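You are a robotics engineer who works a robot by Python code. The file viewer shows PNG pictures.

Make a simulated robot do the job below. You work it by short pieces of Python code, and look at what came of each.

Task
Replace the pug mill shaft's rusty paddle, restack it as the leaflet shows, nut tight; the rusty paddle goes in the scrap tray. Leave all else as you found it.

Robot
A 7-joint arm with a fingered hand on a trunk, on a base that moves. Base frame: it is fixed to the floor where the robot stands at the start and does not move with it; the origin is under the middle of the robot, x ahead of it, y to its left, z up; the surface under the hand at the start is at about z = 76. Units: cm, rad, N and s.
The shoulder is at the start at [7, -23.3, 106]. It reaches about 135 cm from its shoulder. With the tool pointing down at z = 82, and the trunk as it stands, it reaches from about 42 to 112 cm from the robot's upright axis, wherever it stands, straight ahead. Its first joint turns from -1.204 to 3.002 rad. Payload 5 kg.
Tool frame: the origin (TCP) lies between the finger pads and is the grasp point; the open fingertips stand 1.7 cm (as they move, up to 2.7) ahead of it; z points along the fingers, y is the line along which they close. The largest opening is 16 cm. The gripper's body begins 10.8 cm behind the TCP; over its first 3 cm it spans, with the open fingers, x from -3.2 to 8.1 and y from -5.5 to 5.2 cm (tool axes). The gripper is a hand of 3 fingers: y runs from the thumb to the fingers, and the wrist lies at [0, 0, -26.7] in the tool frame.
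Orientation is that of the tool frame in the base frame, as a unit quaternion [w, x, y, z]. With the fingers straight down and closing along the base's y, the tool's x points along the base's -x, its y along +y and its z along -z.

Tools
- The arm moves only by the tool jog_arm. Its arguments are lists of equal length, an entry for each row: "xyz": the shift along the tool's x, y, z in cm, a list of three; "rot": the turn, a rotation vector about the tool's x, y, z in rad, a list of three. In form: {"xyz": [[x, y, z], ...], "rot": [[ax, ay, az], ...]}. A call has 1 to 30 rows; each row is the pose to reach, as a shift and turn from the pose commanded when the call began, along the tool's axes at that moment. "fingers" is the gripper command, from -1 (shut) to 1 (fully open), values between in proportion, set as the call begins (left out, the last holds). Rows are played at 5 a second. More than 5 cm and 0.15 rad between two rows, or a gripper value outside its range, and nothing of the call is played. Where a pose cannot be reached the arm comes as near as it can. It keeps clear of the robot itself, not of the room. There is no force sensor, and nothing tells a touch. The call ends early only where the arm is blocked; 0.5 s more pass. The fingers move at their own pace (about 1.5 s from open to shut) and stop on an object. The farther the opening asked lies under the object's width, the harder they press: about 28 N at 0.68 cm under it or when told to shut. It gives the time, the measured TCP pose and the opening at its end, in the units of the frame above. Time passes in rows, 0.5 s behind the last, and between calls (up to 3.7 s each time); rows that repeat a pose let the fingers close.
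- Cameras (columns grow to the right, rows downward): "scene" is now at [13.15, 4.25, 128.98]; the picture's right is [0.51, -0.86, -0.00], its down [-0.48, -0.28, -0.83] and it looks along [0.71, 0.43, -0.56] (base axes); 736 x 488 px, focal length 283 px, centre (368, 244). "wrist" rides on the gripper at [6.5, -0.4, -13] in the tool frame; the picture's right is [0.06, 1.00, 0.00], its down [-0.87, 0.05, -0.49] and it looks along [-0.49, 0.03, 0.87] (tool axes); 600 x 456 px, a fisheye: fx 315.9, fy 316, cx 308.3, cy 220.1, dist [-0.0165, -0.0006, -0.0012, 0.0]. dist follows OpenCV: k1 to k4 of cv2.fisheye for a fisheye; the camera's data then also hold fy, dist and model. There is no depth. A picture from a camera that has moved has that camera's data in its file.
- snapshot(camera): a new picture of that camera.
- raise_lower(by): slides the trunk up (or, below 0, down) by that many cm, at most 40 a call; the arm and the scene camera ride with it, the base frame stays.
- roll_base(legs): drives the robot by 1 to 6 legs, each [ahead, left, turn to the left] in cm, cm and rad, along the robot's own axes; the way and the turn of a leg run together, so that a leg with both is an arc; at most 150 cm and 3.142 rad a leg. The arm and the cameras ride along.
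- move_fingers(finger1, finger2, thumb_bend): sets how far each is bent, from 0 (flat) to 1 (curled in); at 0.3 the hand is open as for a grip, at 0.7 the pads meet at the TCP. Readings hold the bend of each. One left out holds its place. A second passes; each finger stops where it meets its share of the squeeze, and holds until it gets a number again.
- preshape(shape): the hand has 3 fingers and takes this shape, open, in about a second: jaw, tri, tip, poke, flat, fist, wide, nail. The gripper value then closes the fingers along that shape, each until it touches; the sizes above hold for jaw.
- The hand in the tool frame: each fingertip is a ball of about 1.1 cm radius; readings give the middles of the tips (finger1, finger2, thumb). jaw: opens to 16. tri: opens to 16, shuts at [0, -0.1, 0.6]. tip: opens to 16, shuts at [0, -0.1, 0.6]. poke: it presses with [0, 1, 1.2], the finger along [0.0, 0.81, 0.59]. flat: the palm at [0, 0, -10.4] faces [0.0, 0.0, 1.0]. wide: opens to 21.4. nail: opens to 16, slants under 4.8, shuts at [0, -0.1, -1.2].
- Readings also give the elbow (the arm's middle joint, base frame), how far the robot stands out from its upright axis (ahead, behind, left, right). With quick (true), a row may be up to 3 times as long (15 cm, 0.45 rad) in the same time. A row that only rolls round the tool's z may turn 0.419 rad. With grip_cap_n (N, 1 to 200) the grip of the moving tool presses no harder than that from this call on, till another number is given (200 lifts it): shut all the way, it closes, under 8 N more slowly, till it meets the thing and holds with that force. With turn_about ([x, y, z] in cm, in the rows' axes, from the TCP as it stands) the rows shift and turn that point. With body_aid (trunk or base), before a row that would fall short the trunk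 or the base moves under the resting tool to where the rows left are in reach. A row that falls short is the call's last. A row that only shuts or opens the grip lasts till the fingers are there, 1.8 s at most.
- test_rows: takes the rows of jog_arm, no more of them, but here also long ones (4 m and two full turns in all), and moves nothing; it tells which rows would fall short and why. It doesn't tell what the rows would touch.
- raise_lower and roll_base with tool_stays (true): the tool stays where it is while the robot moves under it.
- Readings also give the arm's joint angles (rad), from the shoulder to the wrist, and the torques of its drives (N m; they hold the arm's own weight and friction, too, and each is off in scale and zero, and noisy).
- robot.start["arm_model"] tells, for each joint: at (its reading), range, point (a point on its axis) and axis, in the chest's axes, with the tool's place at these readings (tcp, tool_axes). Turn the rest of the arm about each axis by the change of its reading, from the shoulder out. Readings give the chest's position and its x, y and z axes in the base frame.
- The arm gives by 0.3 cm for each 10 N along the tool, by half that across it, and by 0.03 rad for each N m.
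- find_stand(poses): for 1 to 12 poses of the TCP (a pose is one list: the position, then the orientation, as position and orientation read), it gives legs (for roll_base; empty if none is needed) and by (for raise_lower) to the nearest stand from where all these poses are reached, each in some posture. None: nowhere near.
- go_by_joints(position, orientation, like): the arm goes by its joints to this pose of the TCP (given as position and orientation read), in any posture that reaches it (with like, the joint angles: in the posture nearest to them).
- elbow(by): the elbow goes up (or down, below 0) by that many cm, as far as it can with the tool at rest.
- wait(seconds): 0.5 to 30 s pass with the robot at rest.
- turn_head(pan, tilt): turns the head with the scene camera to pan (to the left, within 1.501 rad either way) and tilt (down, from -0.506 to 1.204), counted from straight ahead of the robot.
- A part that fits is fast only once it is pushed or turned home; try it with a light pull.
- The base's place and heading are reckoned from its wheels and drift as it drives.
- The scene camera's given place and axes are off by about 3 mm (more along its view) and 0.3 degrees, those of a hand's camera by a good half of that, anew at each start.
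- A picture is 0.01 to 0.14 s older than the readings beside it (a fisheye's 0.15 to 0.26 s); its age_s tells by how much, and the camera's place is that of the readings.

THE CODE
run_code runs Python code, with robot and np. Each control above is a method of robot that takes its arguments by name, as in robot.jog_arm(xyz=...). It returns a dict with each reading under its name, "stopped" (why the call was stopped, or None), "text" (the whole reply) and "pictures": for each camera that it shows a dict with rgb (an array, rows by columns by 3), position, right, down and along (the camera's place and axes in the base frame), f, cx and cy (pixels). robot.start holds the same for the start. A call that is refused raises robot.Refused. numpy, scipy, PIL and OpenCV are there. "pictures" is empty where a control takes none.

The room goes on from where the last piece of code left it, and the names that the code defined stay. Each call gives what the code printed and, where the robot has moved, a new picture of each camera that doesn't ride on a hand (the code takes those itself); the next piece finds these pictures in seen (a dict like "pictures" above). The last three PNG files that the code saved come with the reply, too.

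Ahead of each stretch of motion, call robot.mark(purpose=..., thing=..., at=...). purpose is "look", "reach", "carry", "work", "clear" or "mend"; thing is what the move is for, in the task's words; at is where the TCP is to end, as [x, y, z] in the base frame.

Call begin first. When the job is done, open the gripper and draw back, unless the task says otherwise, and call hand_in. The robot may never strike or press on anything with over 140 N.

Request:
begin()

```text
The code runs in /workdir/runs/start0.
t: 0.0
position: [67.1, 0.7, 108.8]
orientation: [-0.001, 0.001, 1.0, 0.001]
grip_width: 15.98
shape: jaw
bend: [0.3, 0.3, 0.3]
fingertips: [[1.53, 9.01, 0.67], [-1.49, 8.99, 0.7], [-0.01, -9.22, 0.58]]
joint angles: [2.358, 0.325, -1.831, 1.749, -1.461, 0.728, 1.367]
joint torques: [48.15, 0.72, 16.02, -8.22, -0.15, 0.02, 0.2]
elbow: [46.23, -37.77, 143.83]
trunk travel left (down, up): [-45.0, 49.0]
robot x, y, heading: [0.06, -0.19, -0.002]
stands out: [73.1, 28.0, 28.0, 46.2]
chest position: [0.44, -0.21, 105.91]
chest axes: [[1.0, 0.0, -0.0041], [0.0, 1.0, 0.0024], [0.0041, -0.0024, 1.0]]
head pan, tilt: [0.539, 0.59]
at 0 s; pictures: scene
```

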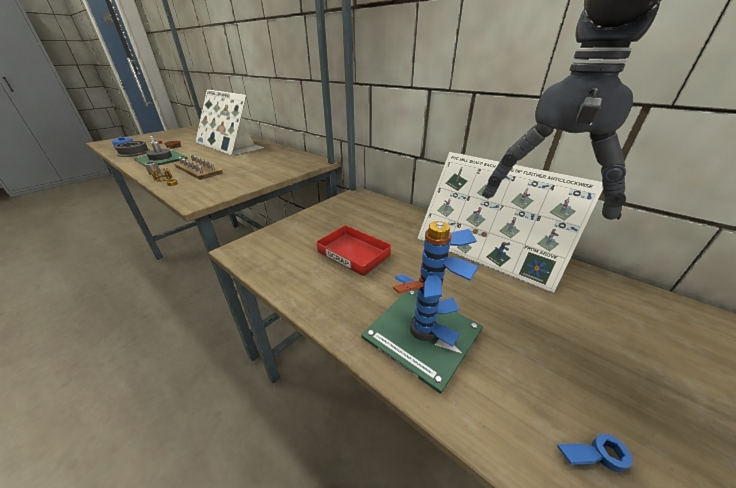

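```python
from PIL import Image
import cv2, json
print(robot.start.keys())
print(robot.start['arm_model'])
s=robot.snapshot(camera='scene'); w=robot.snapshot(camera='wrist')
print(s.keys()); print(w['text'])
S0=s['pictures']['scene']; W0=w['pictures']['wrist']
print({k:v for k,v in S0.items() if k!='rgb'}); print({k:v for k,v in W0.items() if k!='rgb'})
def crop(p,box,sc,name):
    im=Image.fromarray(p['rgb'] if isinstance(p,dict) else p).crop(box)
    im=im.resize((int(im.width*sc),int(im.height*sc)),Image.BICUBIC); im.save(name)
crop(S0,(400,140,620,310),5,'a.png')
crop(S0,(350,210,500,400),5,'b.png')
crop(W0,(0,0,600,456),2,'c.png')
```

```text
dict_keys(['stopped', 'text', 't', 'position', 'orientation', 'grip_width', 'shape', 'bend', 'fingertips', 'joint angles', 'joint torques', 'elbow', 'trunk travel left (down, up)', 'robot x, y, heading', 'stands out', 'chest position', 'chest axes', 'head pan, tilt', 'pictures', 'arm_model'])
{'at': [2.35794, 0.32411, -1.82998, 1.74917, -1.46084, 0.72728, 1.36624], 'range': [[-1.15192, 2.96706], [-0.40143, 2.56563], [-2.56563, 2.56563], [0.03491, 2.51327], [-1.46608, 1.46608], [-2.00713, 2.00713], [-3.00197, 3.00197]], 'point': [[6.56, -14.28, 0.12], [6.56, -23.07, 0.14], [17.79, -28.41, 11.51], [45.48, -37.41, 38.18], [59.85, 2.66, 37.16], [66.03, 1.36, 30.17], [66.07, 1.34, 24.67]], 'axis': [[0.0, -1.0, 0.0024], [0.7113, -0.0017, -0.7029], [0.6663, -0.3169, 0.675], [-0.6301, 0.2447, 0.7369], [0.7265, -0.1493, 0.6708], [0.2033, 0.9791, -0.0023], [0.0073, -0.0039, -1.0]], 'slides': [False, False, False, False, False, False, False], 'tcp': [66.23, 1.26, 3.5], 'tool_axes': [[-1.0, 0.0002, -0.0073], [0.0002, 1.0, -0.0039], [0.0073, -0.0039, -1.0]]}
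dict_keys(['stopped', 'text', 'taken', 'pictures'])
taken
{'position': array([ 13.15,   4.25, 128.98]), 'right': array([ 0.5135, -0.8581, -0.0042]), 'down': array([-0.4803, -0.2834, -0.8301]), 'along': array([ 0.7111,  0.4282, -0.5577]), 'f': 282.9, 'cx': 368.0, 'cy': 244.0, 'age_s': 0.047}
{'position': array([ 60.73,   0.39, 121.84]), 'right': array([-6.32e-02,  9.98e-01,  2.00e-04]), 'down': array([0.8693, 0.055 , 0.4912]), 'along': array([ 0.4902,  0.0313, -0.8711]), 'f': 315.9, 'cx': 308.3, 'cy': 220.1, 'fy': 316.0, 'dist': array([-0.0165, -0.0006, -0.0012,  0.    ]), 'model': 'fisheye', 'age_s': 0.177}
at 0 s; pictures: a.png, b.png, c.png
```

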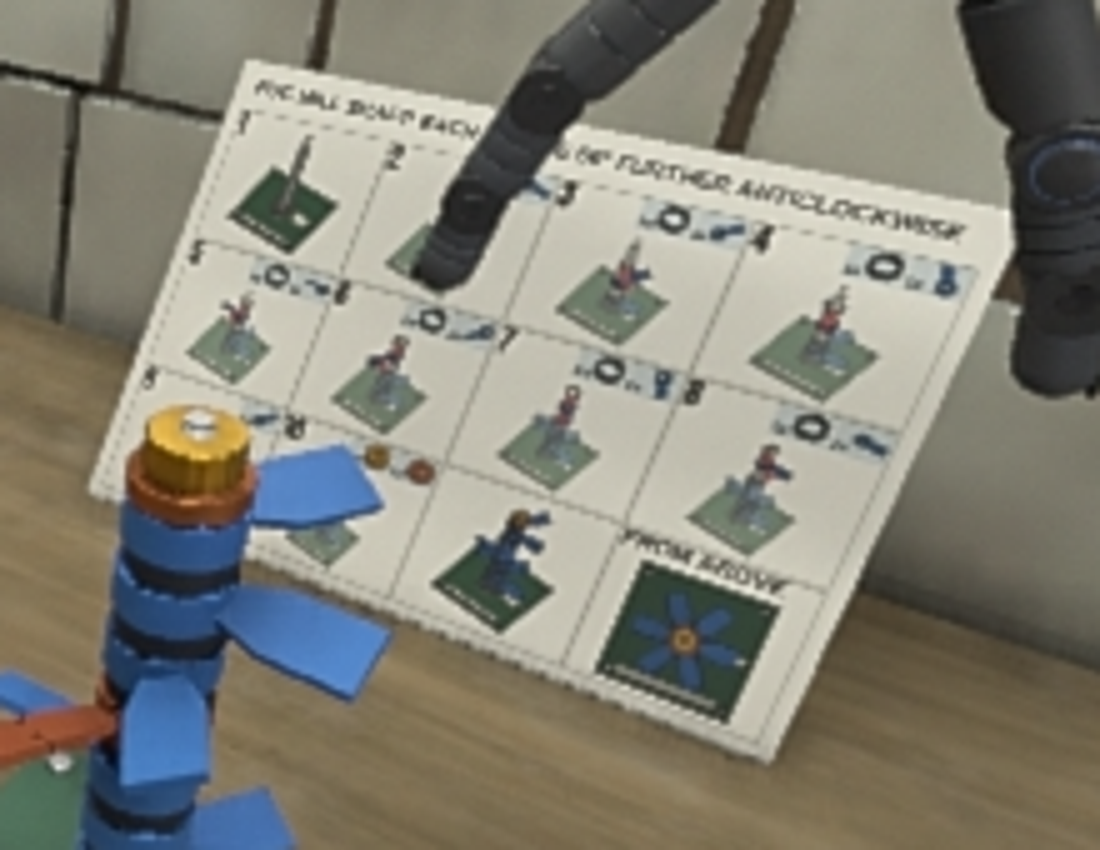

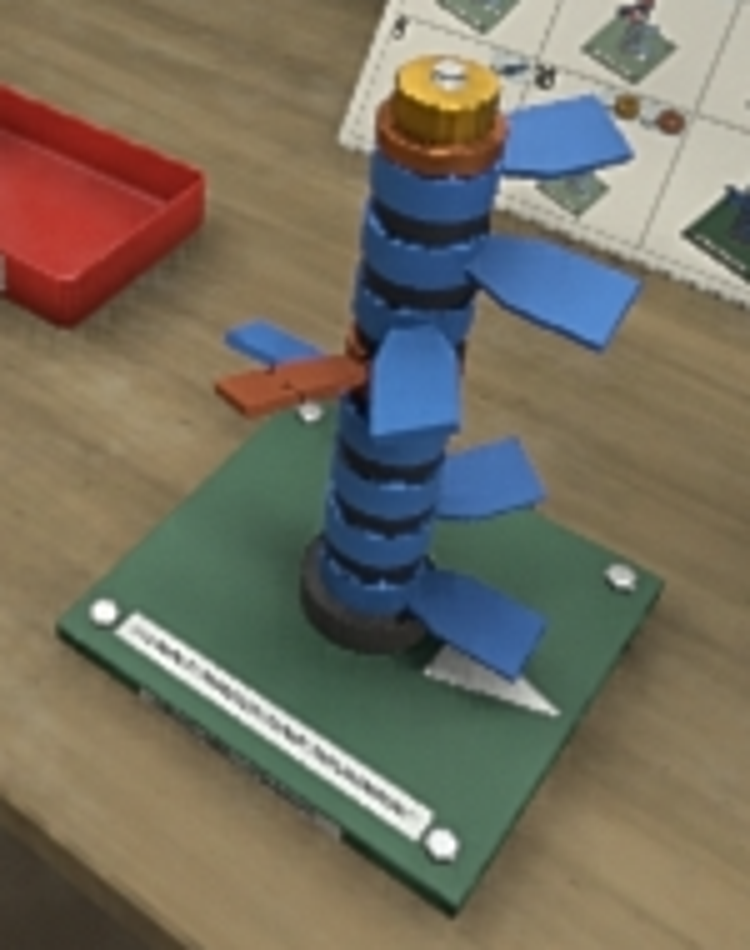

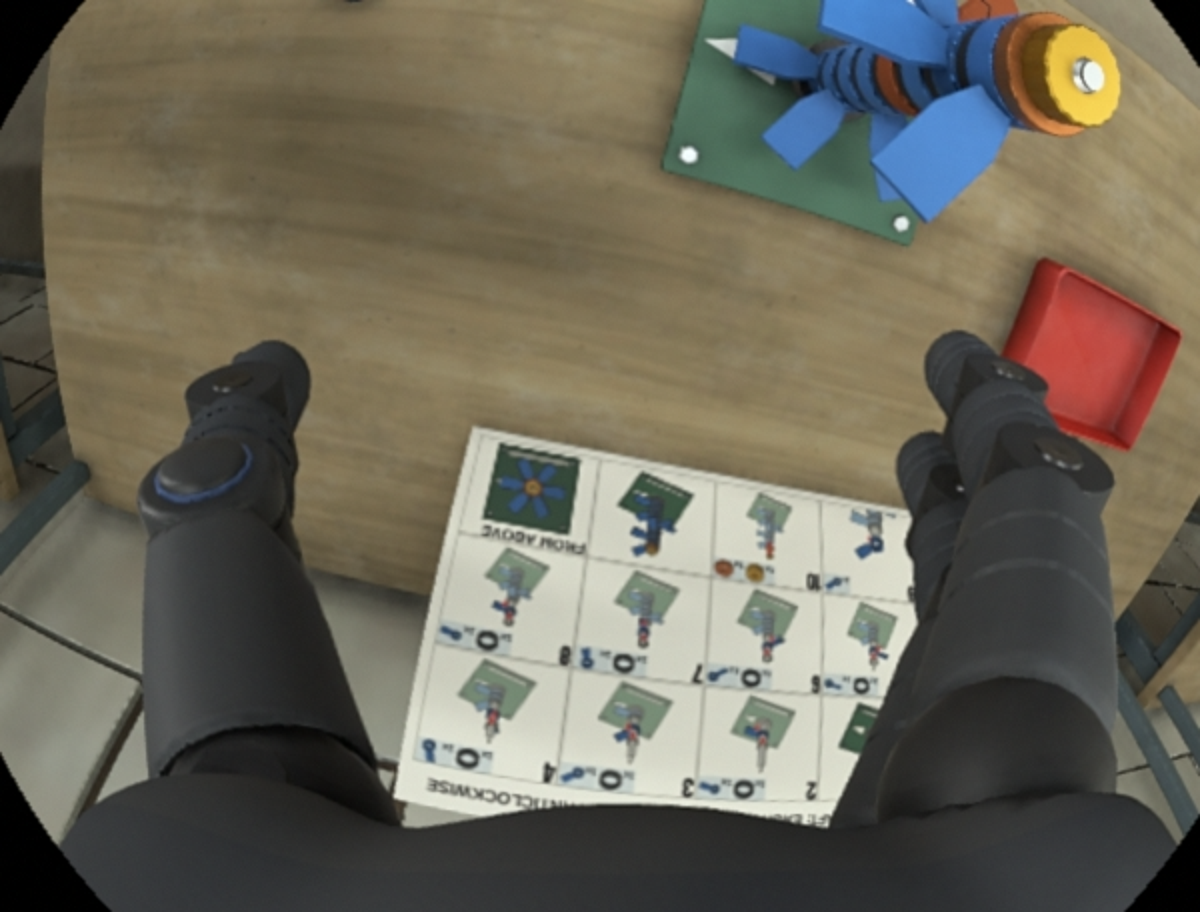

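```python
def big(p,box,sc,name,rot=0):
    im=Image.fromarray(p['rgb'] if isinstance(p,dict) else p).crop(box)
    im=im.resize((int(im.width*sc),int(im.height*sc)),Image.LANCZOS).rotate(rot); im.save(name)
big(W0,(190,205,470,420),5,'a.png',180)
big(W0,(320,0,580,130),5,'b.png')
big(S0,(540,415,650,488),9,'c.png')
def ray(p,u,v):
    if p.get('model')=='fisheye':
        K=np.array([[p['f'],0,p['cx']],[0,p['fy'],p['cy']],[0,0,1]])
        xd=(u-p['cx'])/p['f']; yd=(v-p['cy'])/p['fy']; td=np.hypot(xd,yd); k=p['dist']; t=td
        for i in range(20): t=td/(1+k[0]*t**2+k[1]*t**4+k[2]*t**6+k[3]*t**8)
        d=np.array([np.sin(t)*xd/max(td,1e-9),np.sin(t)*yd/max(td,1e-9),np.cos(t)])
    else:
        d=np.array([(u-p['cx'])/p['f'],(v-p['cy'])/p['f'],1]); d/=np.linalg.norm(d)
    r=d[0]*np.array(p['right'])+d[1]*np.array(p['down'])+d[2]*np.array(p['along'])
    return np.array(p['position'],float), r/np.linalg.norm(r)
def onz(p,u,v,z):
    o,d=ray(p,u,v); return o+d*(z-o[2])/d[2]
def proj(p,X):
    X=np.atleast_2d(np.array(X,float))-np.array(p['position'])
    x=X@np.array(p['right']); y=X@np.array(p['down']); z=X@np.array(p['along'])
    if p.get('model')=='fisheye':
        r=np.hypot(x,y); t=np.arctan2(r,z); k=p['dist']; td=t*(1+k[0]*t**2+k[1]*t**4+k[2]*t**6+k[3]*t**8)
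        return np.stack([p['cx']+p['f']*td*x/np.maximum(r,1e-9),p['cy']+p['fy']*td*y/np.maximum(r,1e-9)],1)
    return np.stack([p['cx']+p['f']*x/z,p['cy']+p['f']*y/z],1)
def tri(*obs):
    A=np.zeros((3,3)); b=np.zeros(3); rs=[]
    for p,u,v in obs:
        o,d=ray(p,u,v); M=np.eye(3)-np.outer(d,d); A+=M; b+=M@o; rs.append((o,M))
    X=np.linalg.solve(A,b); return X,[round(float(np.linalg.norm(M@(X-o))),2) for o,M in rs]
print('top',tri((S0,350+449/5-.5,210+72/5-.5),(W0,1090/2-.5,76/2-.5)))
print('bolt',tri((S0,350+621/5-.5,210+575/5-.5),(W0,688/2-.5,155/2-.5)))
print('bolt',tri((S0,350+310/5-.5,210+410/5-.5),(W0,902/2-.5,224/2-.5)))
print('arrow',tri((S0,350+559/5-.5,210+714/5-.5),(W0,705/2-.5,40/2-.5)))
print(onz(S0,613,452,76.5),onz(S0,354,250,76))
```

```text
top (array([ 56.12084205,  15.55294568, 104.3310357 ]), [0.13, 0.13])
bolt (array([62.99969263,  5.70601284, 77.17027085]), [0.3, 0.3])
bolt (array([65.8546169 , 22.52024288, 77.00470517]), [0.24, 0.24])
arrow (array([54.51118841,  6.19045824, 76.86090679]), [0.24, 0.24])
[ 49.10244883 -19.18954491  76.5       ] [75.37955587 47.05559796 76.        ]
at 0 s; pictures: a.png, b.png, c.png
```

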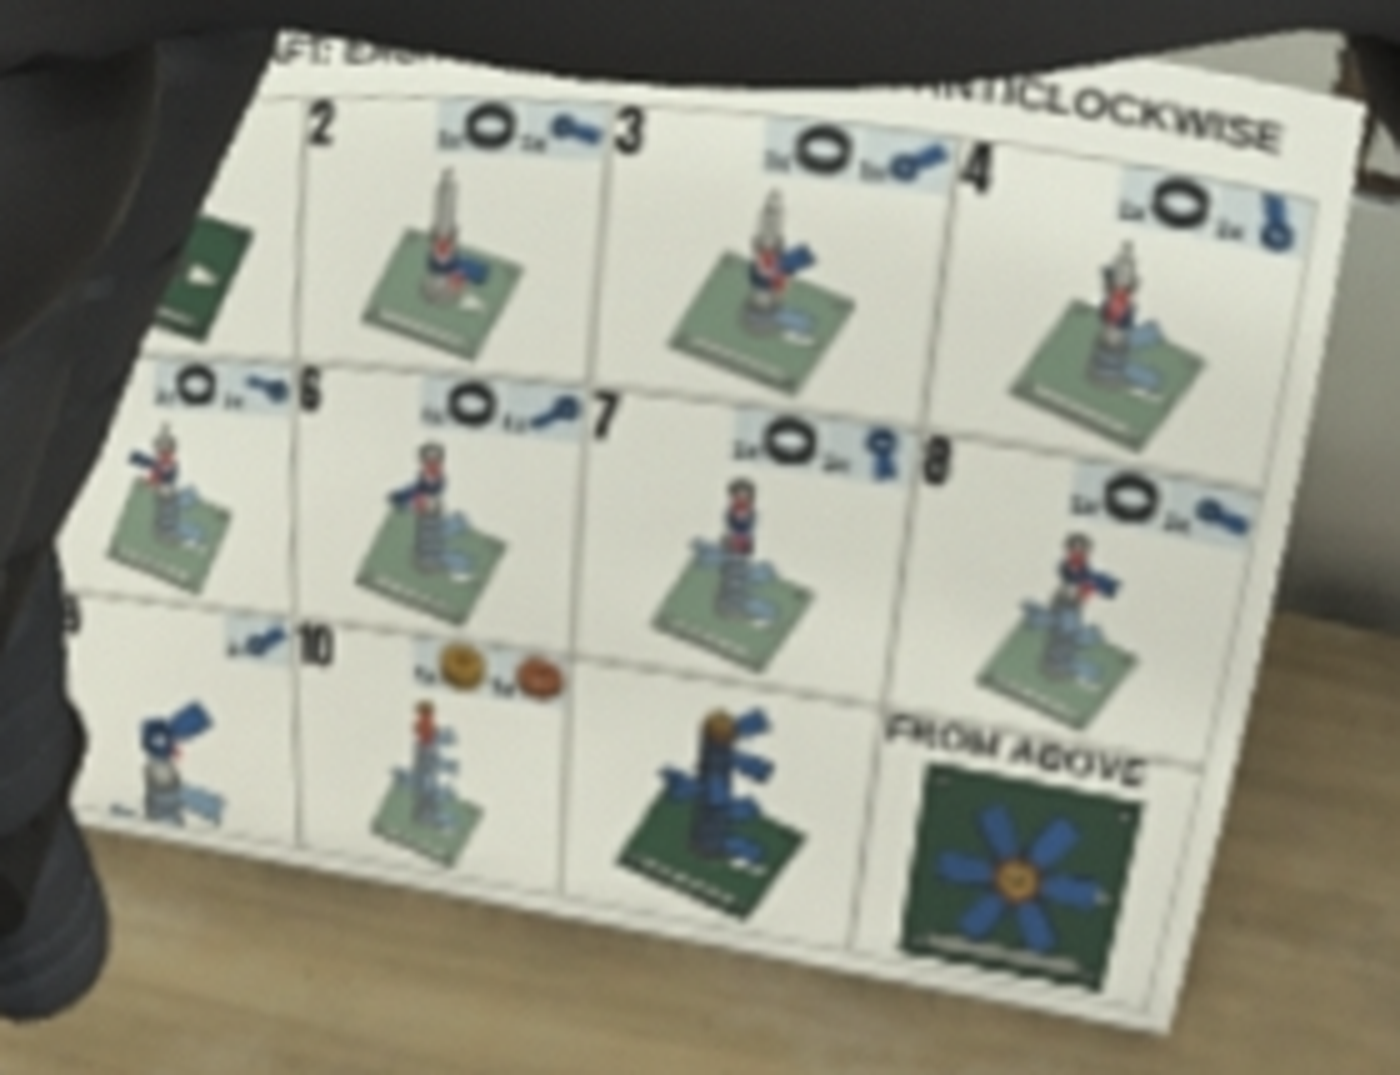

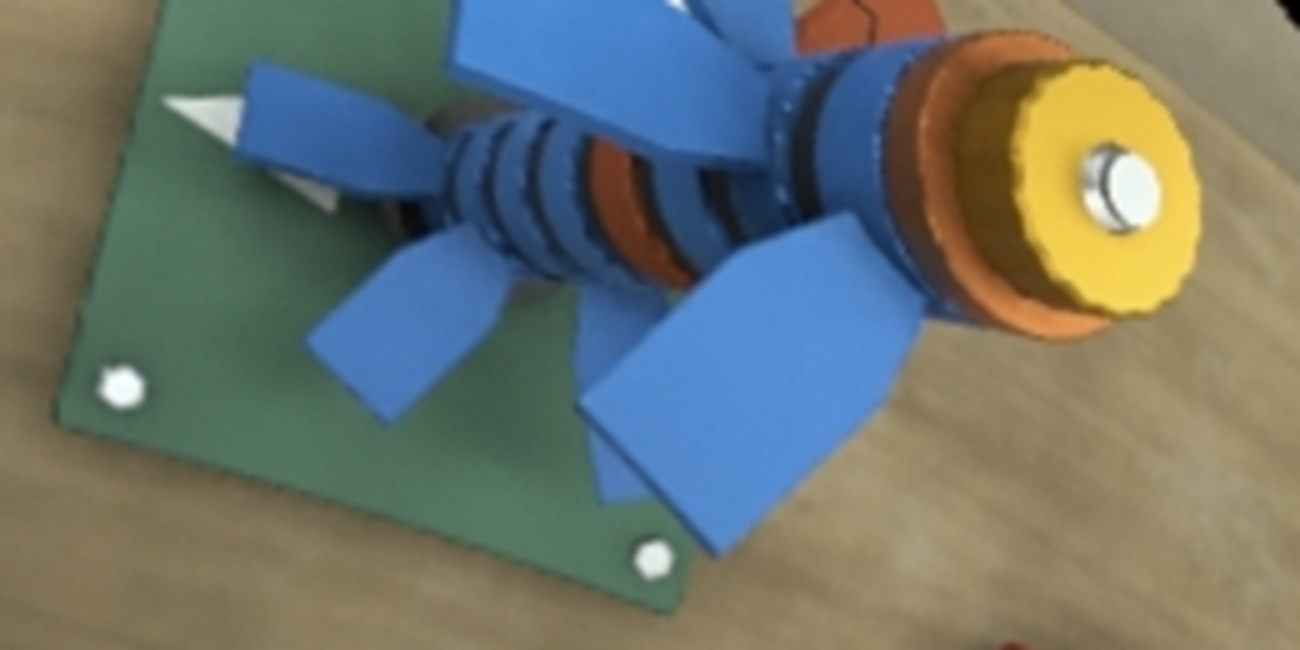

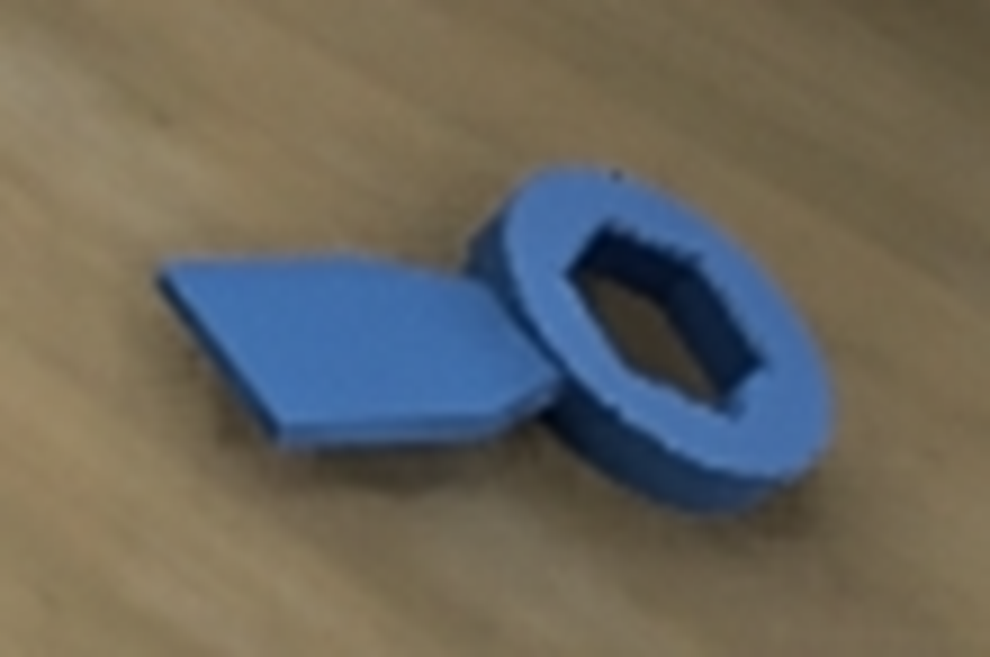

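```python
from PIL import ImageDraw
def over(p,box,sc,name,curves=(),pts=(),grid=0):
    im=Image.fromarray(p['rgb']).crop(box); im=im.resize((int(im.width*sc),int(im.height*sc)),Image.BICUBIC)
    d=ImageDraw.Draw(im)
    f=lambda q:[((u+.5-box[0])*sc,(v+.5-box[1])*sc) for u,v in q]
    for c in curves:
        col='red'
        if isinstance(c,tuple): c,col=c
        d.line(f(proj(p,c)),fill=col,width=1)
    for X in pts:
        (u,v),=f(proj(p,X)); d.ellipse([u-2,v-2,u+2,v+2],outline='magenta')
    if grid:
        for u in range((box[0]//grid+1)*grid,box[2],grid):
            x=(u+.5-box[0])*sc; d.line([(x,0),(x,8)],fill='white'); d.text((x+2,8),str(u),fill='white')
        for v in range((box[1]//grid+1)*grid,box[3],grid):
            y=(v+.5-box[1])*sc; d.line([(0,y),(8,y)],fill='white'); d.text((10,y-5),str(v),fill='white')
    im.save(name); return im
def circ(c,r,z,n=60):
    a=np.linspace(0,2*np.pi,n+1); return np.stack([c[0]+r*np.cos(a),c[1]+r*np.sin(a),np.full(n+1,z)],1)
over(S0,(385,215,485,295),12,'a.png',grid=5)
over(S0,(385,275,485,355),12,'b.png',grid=5)
C=np.array([56.1,15.55])
for z in np.arange(76,106,2): print(z,proj(S0,[C[0],C[1],z]).round(1),proj(S0,[C[0]-2.5*.967,C[1]-2.5*.254,z]).round(1))
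```

```text
76 [[422.8 331.8]] [[421.4 340.6]]
78 [[423.7 326. ]] [[422.3 334.7]]
80 [[424.7 319.9]] [[423.3 328.7]]
82 [[425.7 313.7]] [[424.3 322.4]]
84 [[426.7 307.2]] [[425.3 315.8]]
86 [[427.8 300.5]] [[426.4 309. ]]
88 [[428.9 293.5]] [[427.5 302. ]]
90 [[430.  286.2]] [[428.7 294.6]]
92 [[431.2 278.7]] [[429.9 287. ]]
94 [[432.5 270.8]] [[431.2 279. ]]
96 [[433.7 262.7]] [[432.5 270.7]]
98 [[435.1 254.1]] [[433.8 262. ]]
100 [[436.5 245.2]] [[435.3 252.9]]
102 [[438.  235.9]] [[436.8 243.5]]
104 [[439.5 226.2]] [[438.3 233.5]]
at 0 s; pictures: a.png, b.png
```

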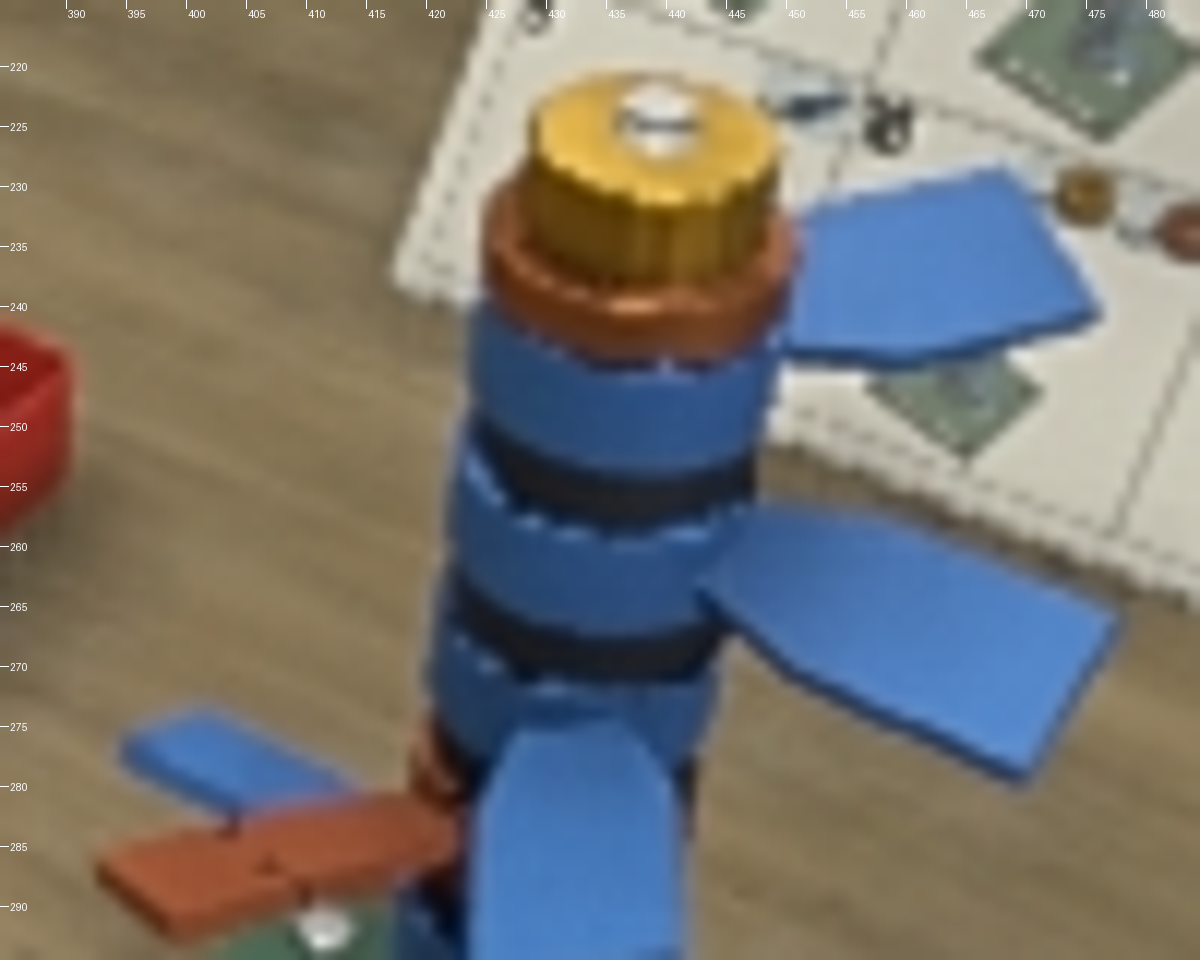

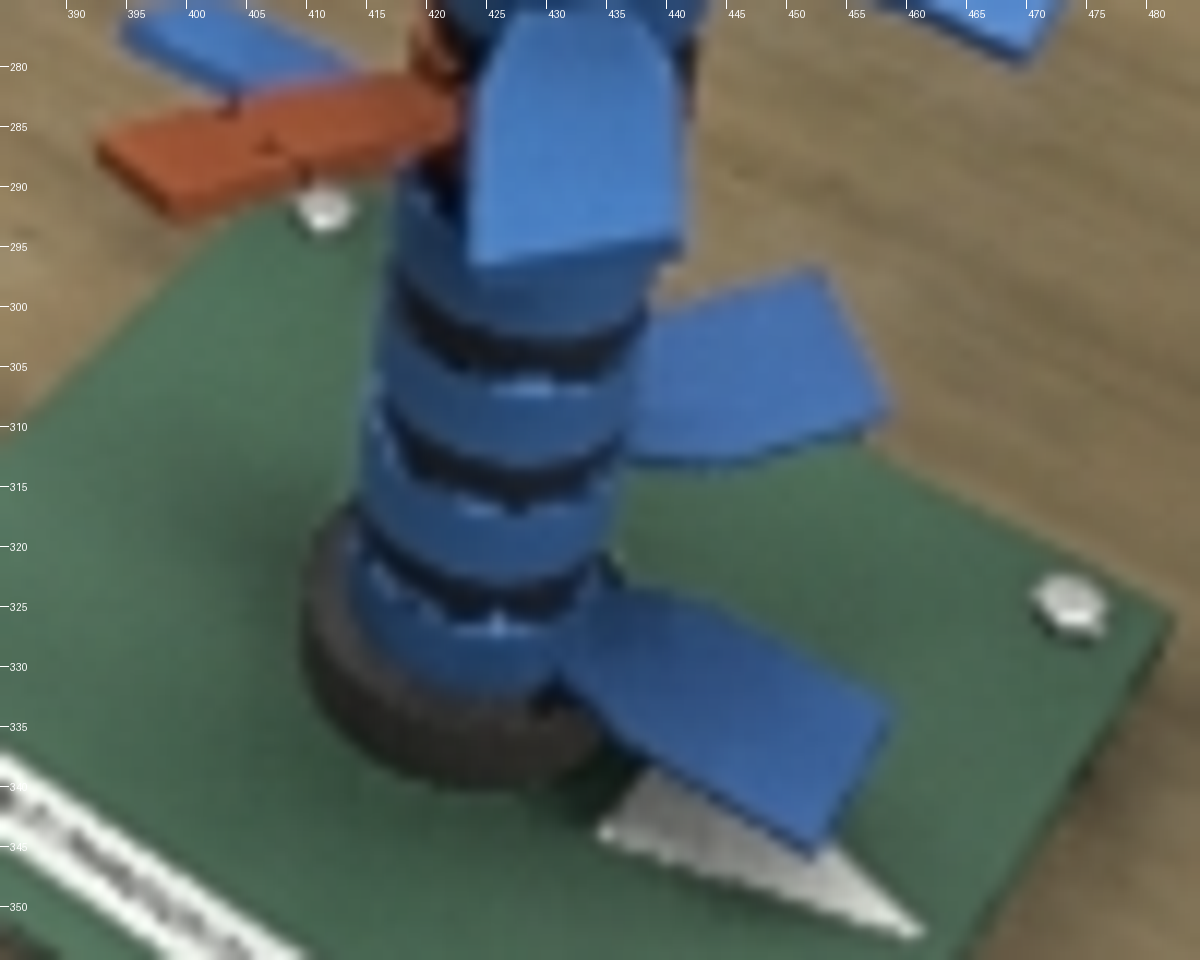

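```python
from scipy.spatial.transform import Rotation as Rot, Slerp
st=robot.start
print({k:v for k,v in st.items() if k not in('pictures','arm_model','text')})
def q2R(q): return Rot.from_quat([q[1],q[2],q[3],q[0]]).as_matrix()
def R2q(R): q=Rot.from_matrix(R).as_quat(); return [q[3],q[0],q[1],q[2]]
def Ryaw(psi,tilt=0):
    a=np.radians(psi); x=np.array([np.cos(a),np.sin(a),0]); z=np.array([0,0,-1.]); y=np.cross(z,x)
    return np.stack([x,y,z],1)@Rot.from_rotvec([0,np.radians(tilt),0]).as_matrix()
cmd={'p':np.array(st['position'],float),'R':q2R(st['orientation'])}
def rel(poses):
    xyz=[(cmd['R'].T@(np.array(p)-cmd['p'])).tolist() for p,R in poses]
    rot=[Rot.from_matrix(cmd['R'].T@R).as_rotvec().tolist() for p,R in poses]
    return xyz,rot
def test(poses):
    x,r=rel(poses); t=robot.test_rows(xyz=x,rot=r); return t
for psi in (90,140,200,260):
    t=test([([56.1,15.55,112],Ryaw(psi)),([56.1,15.55,94],Ryaw(psi))]); print(psi,t['text'])
print({k:v for k,v in t.items()})
# table outline, leaflet, tray
for n,(u,v,z) in dict(frontL=(210,254,75.8),front2=(493,487,75.8),backL=(362,188,75.8),backR=(735,306,75.8),leafL=(417,238,75.8),leafR=(554,292,75.8),
   t1=(317,241,79),t2=(345,226,79),t3=(390,245,79),t4=(362,265,79),pl1=(362,335,76.8),pl2=(441,390,76.8),pl3=(482,326,76.8)).items(): print(n,onz(S0,u,v,z).round(1))
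print(tri((S0,554,292),(W0,474/2-.5,427/2-.5)))
```

```text
{'stopped': None, 't': 0.0, 'position': [67.1, 0.7, 108.8], 'orientation': [-0.001, 0.001, 1.0, 0.001], 'grip_width': 15.98, 'shape': 'jaw', 'bend': [0.3, 0.3, 0.3], 'fingertips': [[1.53, 9.01, 0.67], [-1.49, 8.99, 0.7], [-0.01, -9.22, 0.58]], 'joint angles': [2.358, 0.325, -1.831, 1.749, -1.461, 0.728, 1.367], 'joint torques': [48.15, 0.72, 16.02, -8.22, -0.15, 0.02, 0.2], 'elbow': [46.23, -37.77, 143.83], 'trunk travel left (down, up)': [-45.0, 49.0], 'robot x, y, heading': [0.06, -0.19, -0.002], 'stands out': [73.1, 28.0, 28.0, 46.2], 'chest position': [0.44, -0.21, 105.91], 'chest axes': [[1.0, 0.0, -0.0041], [0.0, 1.0, 0.0024], [0.0041, -0.0024, 1.0]], 'head pan, tilt': [0.539, 0.59]}
90 would fall short: row 1, 2 (row 1: joint 5, 7 at its end (1 is at the shoulder); short by 2.0 cm and 0.175 rad; another posture of the arm reaches the last pose; with body_aid the robot looks for a place from which the rows are in reach)
fingertips at the last pose, as now bent (base frame): [[65.0, 17.2, 93.4], [65.0, 14.2, 93.4], [46.8, 15.6, 93.6]]
140 every row is in reach
fingertips at the last pose, as now bent (base frame): [[60.6, 23.5, 93.4], [62.9, 21.6, 93.4], [50.1, 8.6, 93.6]]
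200 every row is in reach
fingertips at the last pose, as now bent (base frame): [[51.5, 23.6, 93.4], [54.3, 24.6, 93.4], [59.2, 7.0, 93.6]]
260 every row is in reach
fingertips at the last pose, as now bent (base frame): [[46.9, 15.7, 93.4], [47.4, 18.7, 93.4], [65.1, 14.1, 93.6]]
{'stopped': None, 'text': 'every row is in reach\nfingertips at the last pose, as now bent (base frame): [[46.9, 15.7, 93.4], [47.4, 18.7, 93.4], [65.1, 14.1, 93.6]]', 'every row is in reach': '', 'fingertips at the last pose, as now bent (base frame)': [[46.9, 15.7, 93.4], [47.4, 18.7, 93.4], [65.1, 14.1, 93.6]], 'pictures': {}}
frontL [50.2 85.9 75.8]
front2 [35.1 -3.9 75.8]
backL [120.7  72.2  75.8]
backR [103.9 -49.1  75.8]
leafL [92.8 32.3 75.8]
leafR [86.5 -9.7 75.8]
t1 [70.  57.7 79. ]
t2 [82.5 55.4 79. ]
t3 [79.9 36.4 79. ]
t4 [66.8 38.6 79. ]
pl1 [47.7 26.7 76.8]
pl2 [44.6  7.4 76.8]
pl3 [63.9  4.3 76.8]
(array([85.67167937, -9.7493134 , 76.43084127]), [0.2, 0.2])
at 0 s; pictures: scene
```

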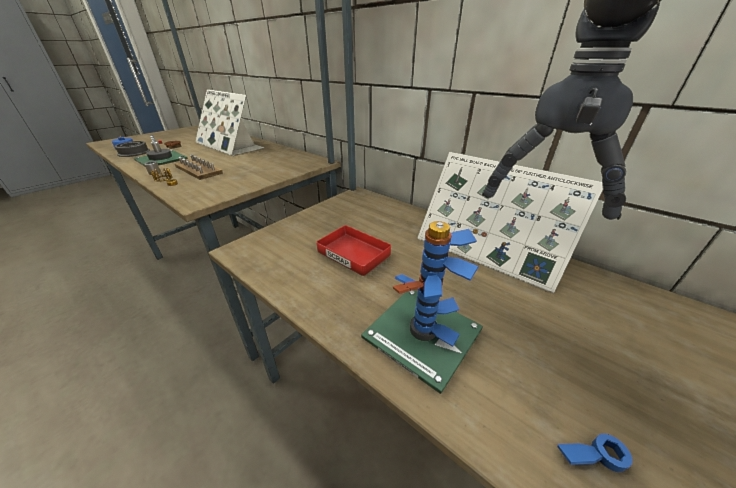

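```python
AM=st['arm_model']; q0=np.array(AM['at']); rng=np.array(AM['range']); PT=np.array(AM['point']); AX=np.array(AM['axis']); AX/=np.linalg.norm(AX,axis=1)[:,None]
TA=np.array(AM['tool_axes']).T
def fk(q,cp,cR):
    R=np.eye(3); t=np.zeros(3)
    for i in range(7):
        Ri=Rot.from_rotvec(AX[i]*(q[i]-q0[i])).as_matrix(); ti=PT[i]-Ri@PT[i]
        t=R@ti+t; R=R@Ri
    return cp+cR@(R@np.array(AM['tcp'])+t), cR@R@TA
cp0=np.array(st['chest position']); cR0=np.array(st['chest axes']).T
print(fk(np.array(st['joint angles']),cp0,cR0))
from scipy.optimize import least_squares
def ik(p,R,qi,cp,cR,w=0.02):
    mid=rng.mean(1); half=(rng[:,1]-rng[:,0])/2
    def f(q):
        pp,RR=fk(q,cp,cR); return np.r_[pp-p,50*Rot.from_matrix(RR@R.T).as_rotvec(),w*(q-qi)]
    r=least_squares(f,np.clip(qi,rng[:,0]+1e-3,rng[:,1]-1e-3),bounds=(rng[:,0],rng[:,1])); return r.x,np.linalg.norm(r.fun[:6])
for dz in (0,10,20,30):
    print('dz',dz)
    for p in ([56.1,15.5,112],[56.1,15.5,104],[56.1,15.5,93],[55,-8,78],[70,-15,78],[50,-19,78],[75,47,80]):
        q,e=ik(np.array(p),Ryaw(200),q0,cp0+[0,0,dz],cR0); print(p,q.round(2),round(e,2))
```

```text
(array([ 66.70363051,   0.96381045, 109.12931111]), array([[-1.00002938,  0.00248885,  0.00224469],
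       [ 0.00252401,  1.00000638, -0.00141921],
       [-0.00224746, -0.00141503, -1.00004201]]))
dz 0
[56.1, 15.5, 112] [ 2.41  0.14 -1.68  1.77 -1.4   0.81  1.3 ] 0.0
[56.1, 15.5, 104] [ 2.31  0.15 -1.69  1.87 -1.33  0.69  1.41] 0.0
[56.1, 15.5, 93] [ 2.17  0.14 -1.74  1.96 -1.26  0.52  1.51] 0.0
[55, -8, 78] [ 2.04  0.53 -1.95  2.3  -1.21  0.22  1.38] 0.0
[70, -15, 78] [ 2.06  0.58 -2.07  1.98 -1.21  0.28  1.  ] 0.0
[50, -19, 78] [ 2.09  0.77 -1.99  2.46 -1.26  0.2   1.29] 0.0
[75, 47, 80] [ 1.79 -0.4  -1.69  0.93 -1.47  0.28  1.  ] 4.68
dz 10
[56.1, 15.5, 112] [ 2.28  0.15 -1.69  1.89 -1.32  0.66  1.43] 0.0
[56.1, 15.5, 104] [ 2.19  0.14 -1.73  1.95 -1.26  0.54  1.5 ] 0.0
[56.1, 15.5, 93] [ 2.06  0.11 -1.81  2.   -1.2   0.36  1.55] 0.0
[55, -8, 78] [ 1.9   0.5  -2.04  2.27 -1.16  0.04  1.36] 0.0
[70, -15, 78] [ 1.93  0.56 -2.13  1.96 -1.12  0.15  1.  ] 0.0
[50, -19, 78] [ 1.93  0.74 -2.09  2.43 -1.19 -0.02  1.27] 0.0
[75, 47, 80] [ 1.61 -0.4  -1.65  0.9  -1.47  0.09  0.96] 4.59
dz 20
[56.1, 15.5, 112] [ 2.16  0.14 -1.74  1.97 -1.25  0.51  1.51] 0.0
[56.1, 15.5, 104] [ 2.07  0.12 -1.8   2.   -1.21  0.38  1.55] 0.0
[56.1, 15.5, 93] [ 1.93  0.08 -1.89  2.   -1.16  0.21  1.55] 0.0
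[55, -8, 78] [ 1.76  0.46 -2.12  2.2  -1.09 -0.12  1.31] 0.0
[70, -15, 78] [ 1.81  0.53 -2.2   1.9  -1.03  0.04  0.97] 0.0
[50, -19, 78] [ 1.78  0.7  -2.18  2.35 -1.11 -0.21  1.2 ] 0.0
[75, 47, 80] [ 1.44 -0.4  -1.6   0.84 -1.45 -0.1   0.89] 4.89
dz 30
[56.1, 15.5, 112] [ 2.04  0.11 -1.82  2.   -1.2   0.35  1.55] 0.0
[56.1, 15.5, 104] [ 1.94  0.08 -1.89  2.   -1.16  0.23  1.55] 0.0
[56.1, 15.5, 93] [ 1.81  0.05 -1.99  1.96 -1.11  0.07  1.53] 0.0
[55, -8, 78] [ 1.63  0.43 -2.21  2.1  -1.   -0.24  1.23] 0.0
[70, -15, 78] [ 1.69  0.49 -2.26  1.81 -0.93 -0.04  0.93] 0.0
[50, -19, 78] [ 1.63  0.66 -2.26  2.23 -1.   -0.34  1.11] 0.0
[75, 47, 80] [ 1.28 -0.4  -1.55  0.76 -1.4  -0.28  0.78] 5.6
at 0 s; pictures: none, as the robot has not moved
```

```python
def rect(p,o,ex,ey,w,h,ppc,name=None):
    o=np.array(o,float); ex=np.array(ex,float); ey=np.array(ey,float)
    U,V=np.meshgrid((np.arange(int(w*ppc))+.5)/ppc-w/2,(np.arange(int(h*ppc))+.5)/ppc-h/2)
    X=o+U.reshape(-1,1)*ex+V.reshape(-1,1)*ey; uv=proj(p,X).astype(np.float32)
    im=cv2.remap(np.ascontiguousarray(p['rgb']),uv[:,0].reshape(U.shape),uv[:,1].reshape(U.shape),cv2.INTER_CUBIC)
    if name: Image.fromarray(im).save(name)
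    return im
a=np.radians(-9.6); e1=np.array([np.cos(a),np.sin(a),0]); e2=np.array([-np.sin(a),np.cos(a),0])
ims=[robot.snapshot(camera='scene')['pictures']['scene'] for i in range(6)]
Sa=dict(ims[0]); Sa['rgb']=np.mean([i['rgb'] for i in ims],0).astype(np.uint8)
rect(Sa,[47.7,17,76.8],-e2,-e1,22,8,55,'a.png')
rect(Sa,[46.2,17.2,76.3],-e2,[0,0,-1],22,4,55,'b.png')
rect(Sa,[50,-17,77.6],[0,-1,0],[-1,0,0],16,12,60,'c.png')
```

```text
at 0 s; pictures: a.png, b.png, c.png
```

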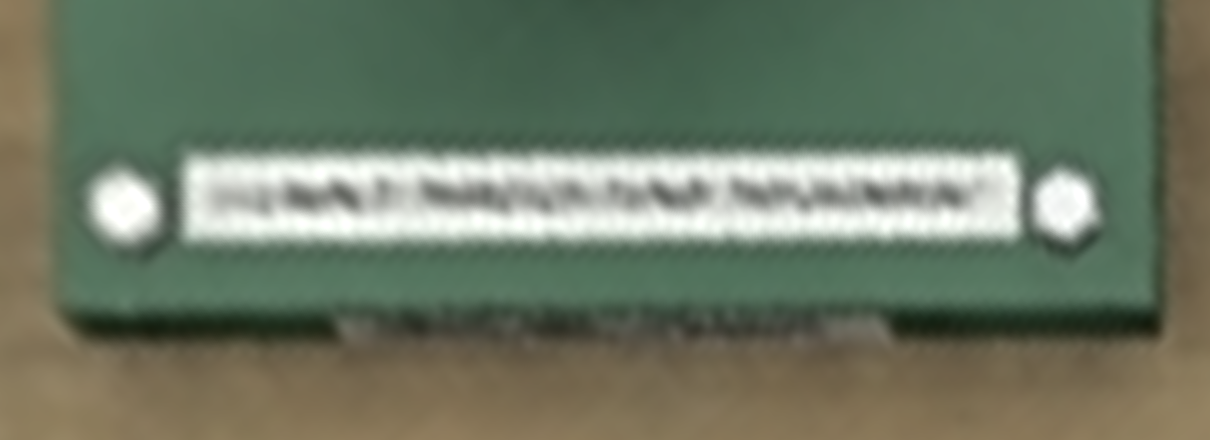

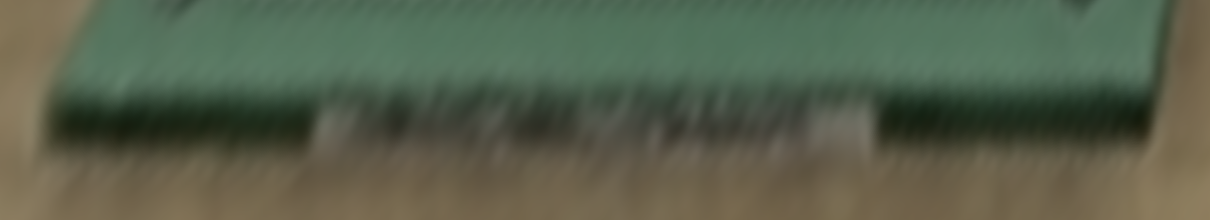

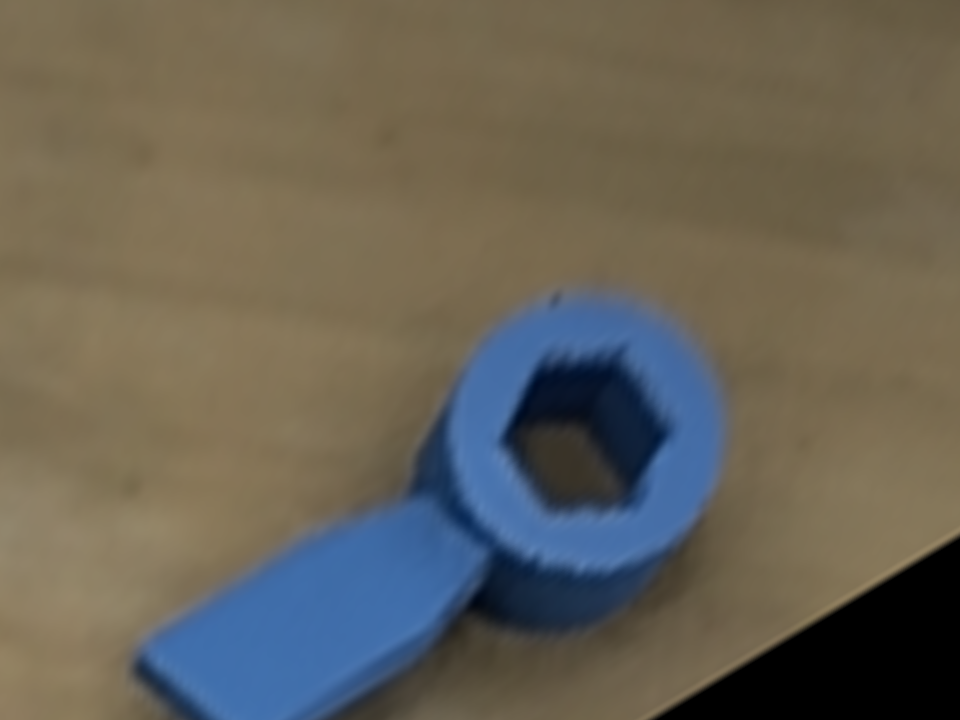

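```python
cmd={'p':np.array([67.1,0.7,108.8]),'R':Ryaw(180),'psi':180.,'tilt':0.}
cmd['R']=q2R(st['orientation'])
LOG=[]
def plan(wps,acc=1.3,wmax=8.0):
    # wps: (p,psi,tilt,blend radius,speed cm/row up to this point)
    P=[np.r_[cmd['p'],cmd['psi'],cmd['tilt']]]+[np.r_[w[0],w[1],w[2]] for w in wps]
    rad=[0]+[w[3] for w in wps]; sp=[w[4] for w in wps]; n=len(P); D=[];V=[]
    L=[max(np.linalg.norm((P[i+1]-P[i])[:3]),1e-6) for i in range(n-1)]
    cur=P[0]
    for i in range(1,n):
        if i<n-1 and rad[i]>0:
            a=P[i]+(P[i-1]-P[i])*min(rad[i]/L[i-1],.5); b=P[i]+(P[i+1]-P[i])*min(rad[i]/L[i],.5)
        else: a=b=P[i]
        for t in np.linspace(0,1,100,endpoint=False): D.append(cur+(a-cur)*t); V.append(sp[i-1])
        if a is not b:
            for t in np.linspace(0,1,60,endpoint=False): D.append((1-t)**2*a+2*t*(1-t)*P[i]+t*t*b); V.append(sp[i-1]*(1-t)+sp[i]*t)
        cur=b
    D.append(P[-1]); D=np.array(D); V=np.array(V)
    d=np.diff(D,axis=0); dl=np.linalg.norm(d[:,:3],axis=1); da=np.hypot(d[:,3],d[:,4])
    ds=np.maximum(np.maximum(dl,da*V/wmax),1e-9); v=np.r_[0.25,np.minimum(V[1:],V[:-1]),0.25]
    for i in range(len(ds)): v[i+1]=min(v[i+1],np.sqrt(v[i]**2+2*acc*ds[i]))
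    for i in range(len(ds)-1,-1,-1): v[i]=min(v[i],np.sqrt(v[i+1]**2+2*acc*ds[i]))
    T=np.r_[0,np.cumsum(2*ds/(v[1:]+v[:-1]))]; N=int(np.ceil(T[-1]))
    tt=np.linspace(0,T[-1],N+1)[1:]
    return np.stack([np.interp(tt,T,D[:,k]) for k in range(5)],1)
def info(r):
    R=q2R(r['orientation']); e=Rot.from_matrix(R@cmd['R'].T).as_rotvec()
    print('t',r['t'],'pos',r['position'],'err',(np.array(r['position'])-cmd['p']).round(2),'rot',np.degrees(e).round(1),'w',r['grip_width'],'stop',r['stopped'])
    print('   tips',r['fingertips'],'q',r['joint angles'],'tq',r['joint torques'],'chest',r['chest position'][2])
def play(rows,open_=None,cap=None,quiet=False):
    global last
    rows=np.array(rows,float); nch=int(np.ceil(len(rows)/30))
    for ch in np.array_split(rows,nch):
        x,r_=rel([(a[:3],Ryaw(a[3],a[4])) for a in ch]); kw={}
        if open_ is not None: kw['fingers']=float(np.clip(open_/8-1,-1,1))
        if cap is not None: kw['grip_cap_n']=cap
        r=robot.jog_arm(xyz=x,rot=r_,**kw); a=ch[-1]; open_=None
        cmd.update(p=a[:3].copy(),R=Ryaw(a[3],a[4]),psi=a[3],tilt=a[4]); last=r; LOG.append((dict(cmd),{k:v for k,v in r.items() if k!='pictures'}))
        if r['stopped']:
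            print('STOPPED',r['text']); info(r); raise RuntimeError('stopped')
    if not quiet: info(r)
    return r
def go(wps,open_=None,cap=None,**k): return play(plan(wps,**k),open_,cap)
def here(): return np.r_[cmd['p'],cmd['psi'],cmd['tilt']]
def grip(open_,cap=None,n=1): return play([here()]*n,open_,cap)
def snap(c='wrist'): return robot.snapshot(camera=c)['pictures'][c]
def mark(purpose,thing,at): robot.mark(purpose=purpose,thing=thing,at=[round(float(v),1) for v in at])
mark('reach','nut',[56.1,15.55,110])
r=go([([63,6,112],160,0,5,4),([56.1,15.55,110],130,0,0,4)],open_=7)
print(r['text'])
W1=snap(); big(W1,(0,0,600,456),2,'a.png')
```

```text
t 3.0 pos [56.01, 15.66, 110.13] err [-0.09  0.11  0.13] rot [-0.3 -0.   0.2] w 6.96 stop None
   tips [[1.47, 4.49, 0.59], [-1.55, 4.48, 0.62], [-0.04, -4.7, 0.49]] q [2.478, 0.126, -1.787, 1.813, -1.236, 0.846, 2.602] tq [41.42, 11.57, 11.49, -10.58, -0.12, -0.11, 0.27] chest 106.03
t: 3.0
position: [56.01, 15.66, 110.13]
orientation: [0.001, 0.421, 0.907, -0.002]
grip_width: 6.96
shape: jaw
bend: [0.53, 0.53, 0.53]
fingertips: [[1.47, 4.49, 0.59], [-1.55, 4.48, 0.62], [-0.04, -4.7, 0.49]]
joint angles: [2.478, 0.126, -1.787, 1.813, -1.236, 0.846, 2.602]
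joint torques: [41.42, 11.57, 11.49, -10.58, -0.12, -0.11, 0.27]
elbow: [42.15, -26.71, 149.81]
joints allow a turn about the tool's z of: [0.349, -6.109]
trunk travel left (down, up): [-45.0, 49.0]
robot x, y, heading: [0.06, -0.19, -0.002]
stands out: [64.3, 28.0, 28.0, 34.7]
chest position: [0.39, -0.1, 106.03]
chest axes: [[1.0, 0.0, -0.0036], [0.0, 1.0, 0.0014], [0.0036, -0.0014, 1.0]]
head pan, tilt: [0.539, 0.59]
at 3 s; pictures: scene, a.png
```

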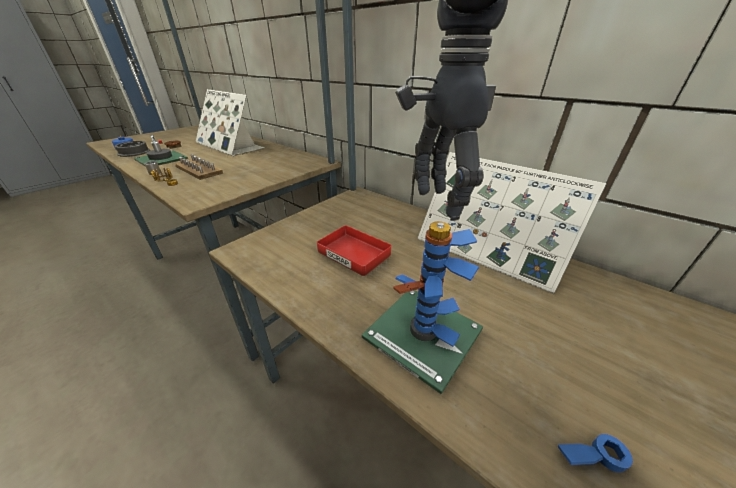

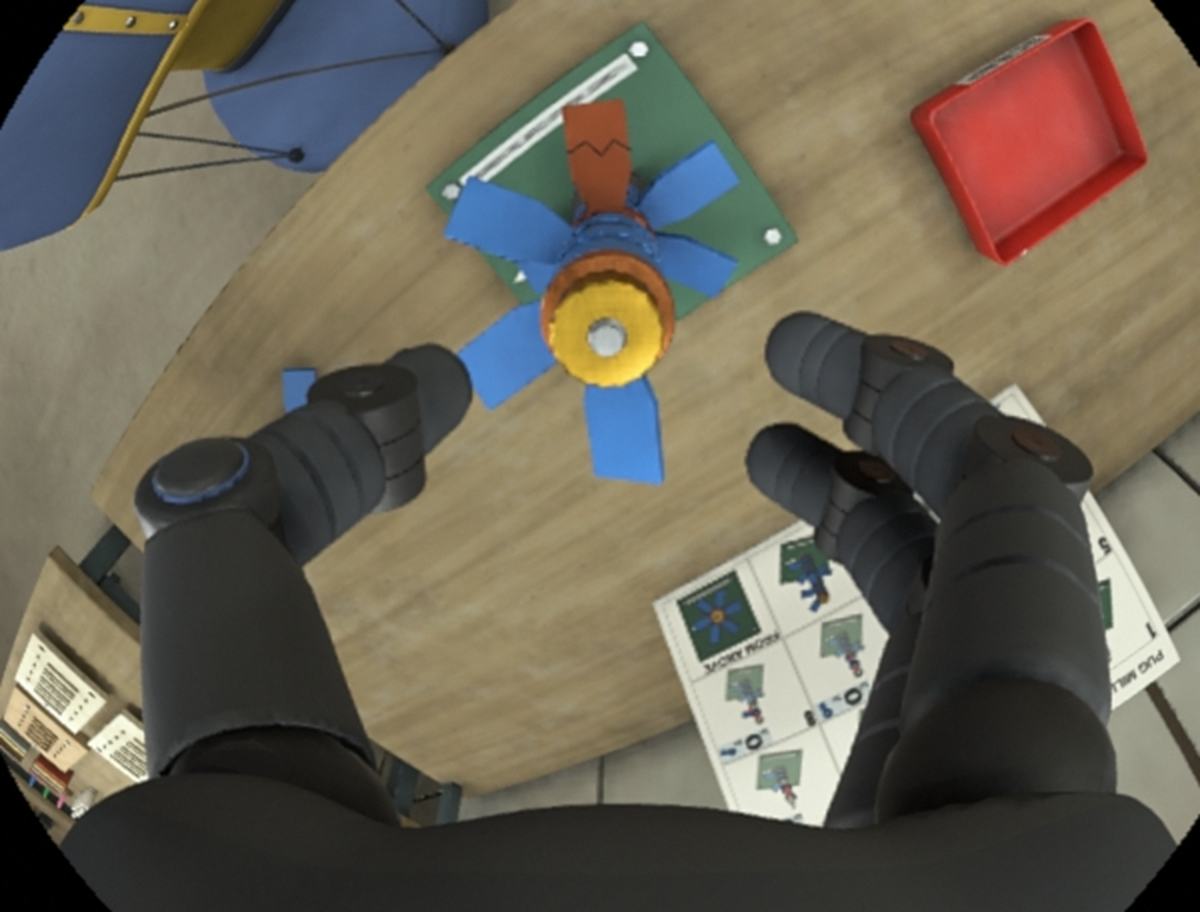

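```python
S1=seen['scene']
print({k:v for k,v in W1.items() if k!='rgb'}); print({k:v for k,v in S1.items() if k!='rgb'})
over(W1,(255,105,355,205),10,'a.png',grid=5)
over(W0,(490,0,570,80),12,'b.png',grid=5)
rect(W1,[47.7,17,76.8],-e2,-e1,22,8,55,'c.png')
```

```text
{'position': array([ 51.45,  20.58, 123.23]), 'right': array([ 0.7222,  0.6917, -0.0037]), 'down': array([ 0.6034, -0.6273,  0.4923]), 'along': array([ 0.3382, -0.3577, -0.8704]), 'f': 315.9, 'cx': 308.3, 'cy': 220.1, 'fy': 316.0, 'dist': array([-0.0165, -0.0006, -0.0012,  0.    ]), 'model': 'fisheye', 'age_s': 0.171}
{'position': array([ 13.08,   4.37, 129.03]), 'right': array([ 0.5135, -0.8581, -0.003 ]), 'down': array([-0.4798, -0.2842, -0.8301]), 'along': array([ 0.7114,  0.4277, -0.5577]), 'f': 282.9, 'cx': 368.0, 'cy': 244.0, 'age_s': 0.041}
at 3 s; pictures: a.png, b.png, c.png
```

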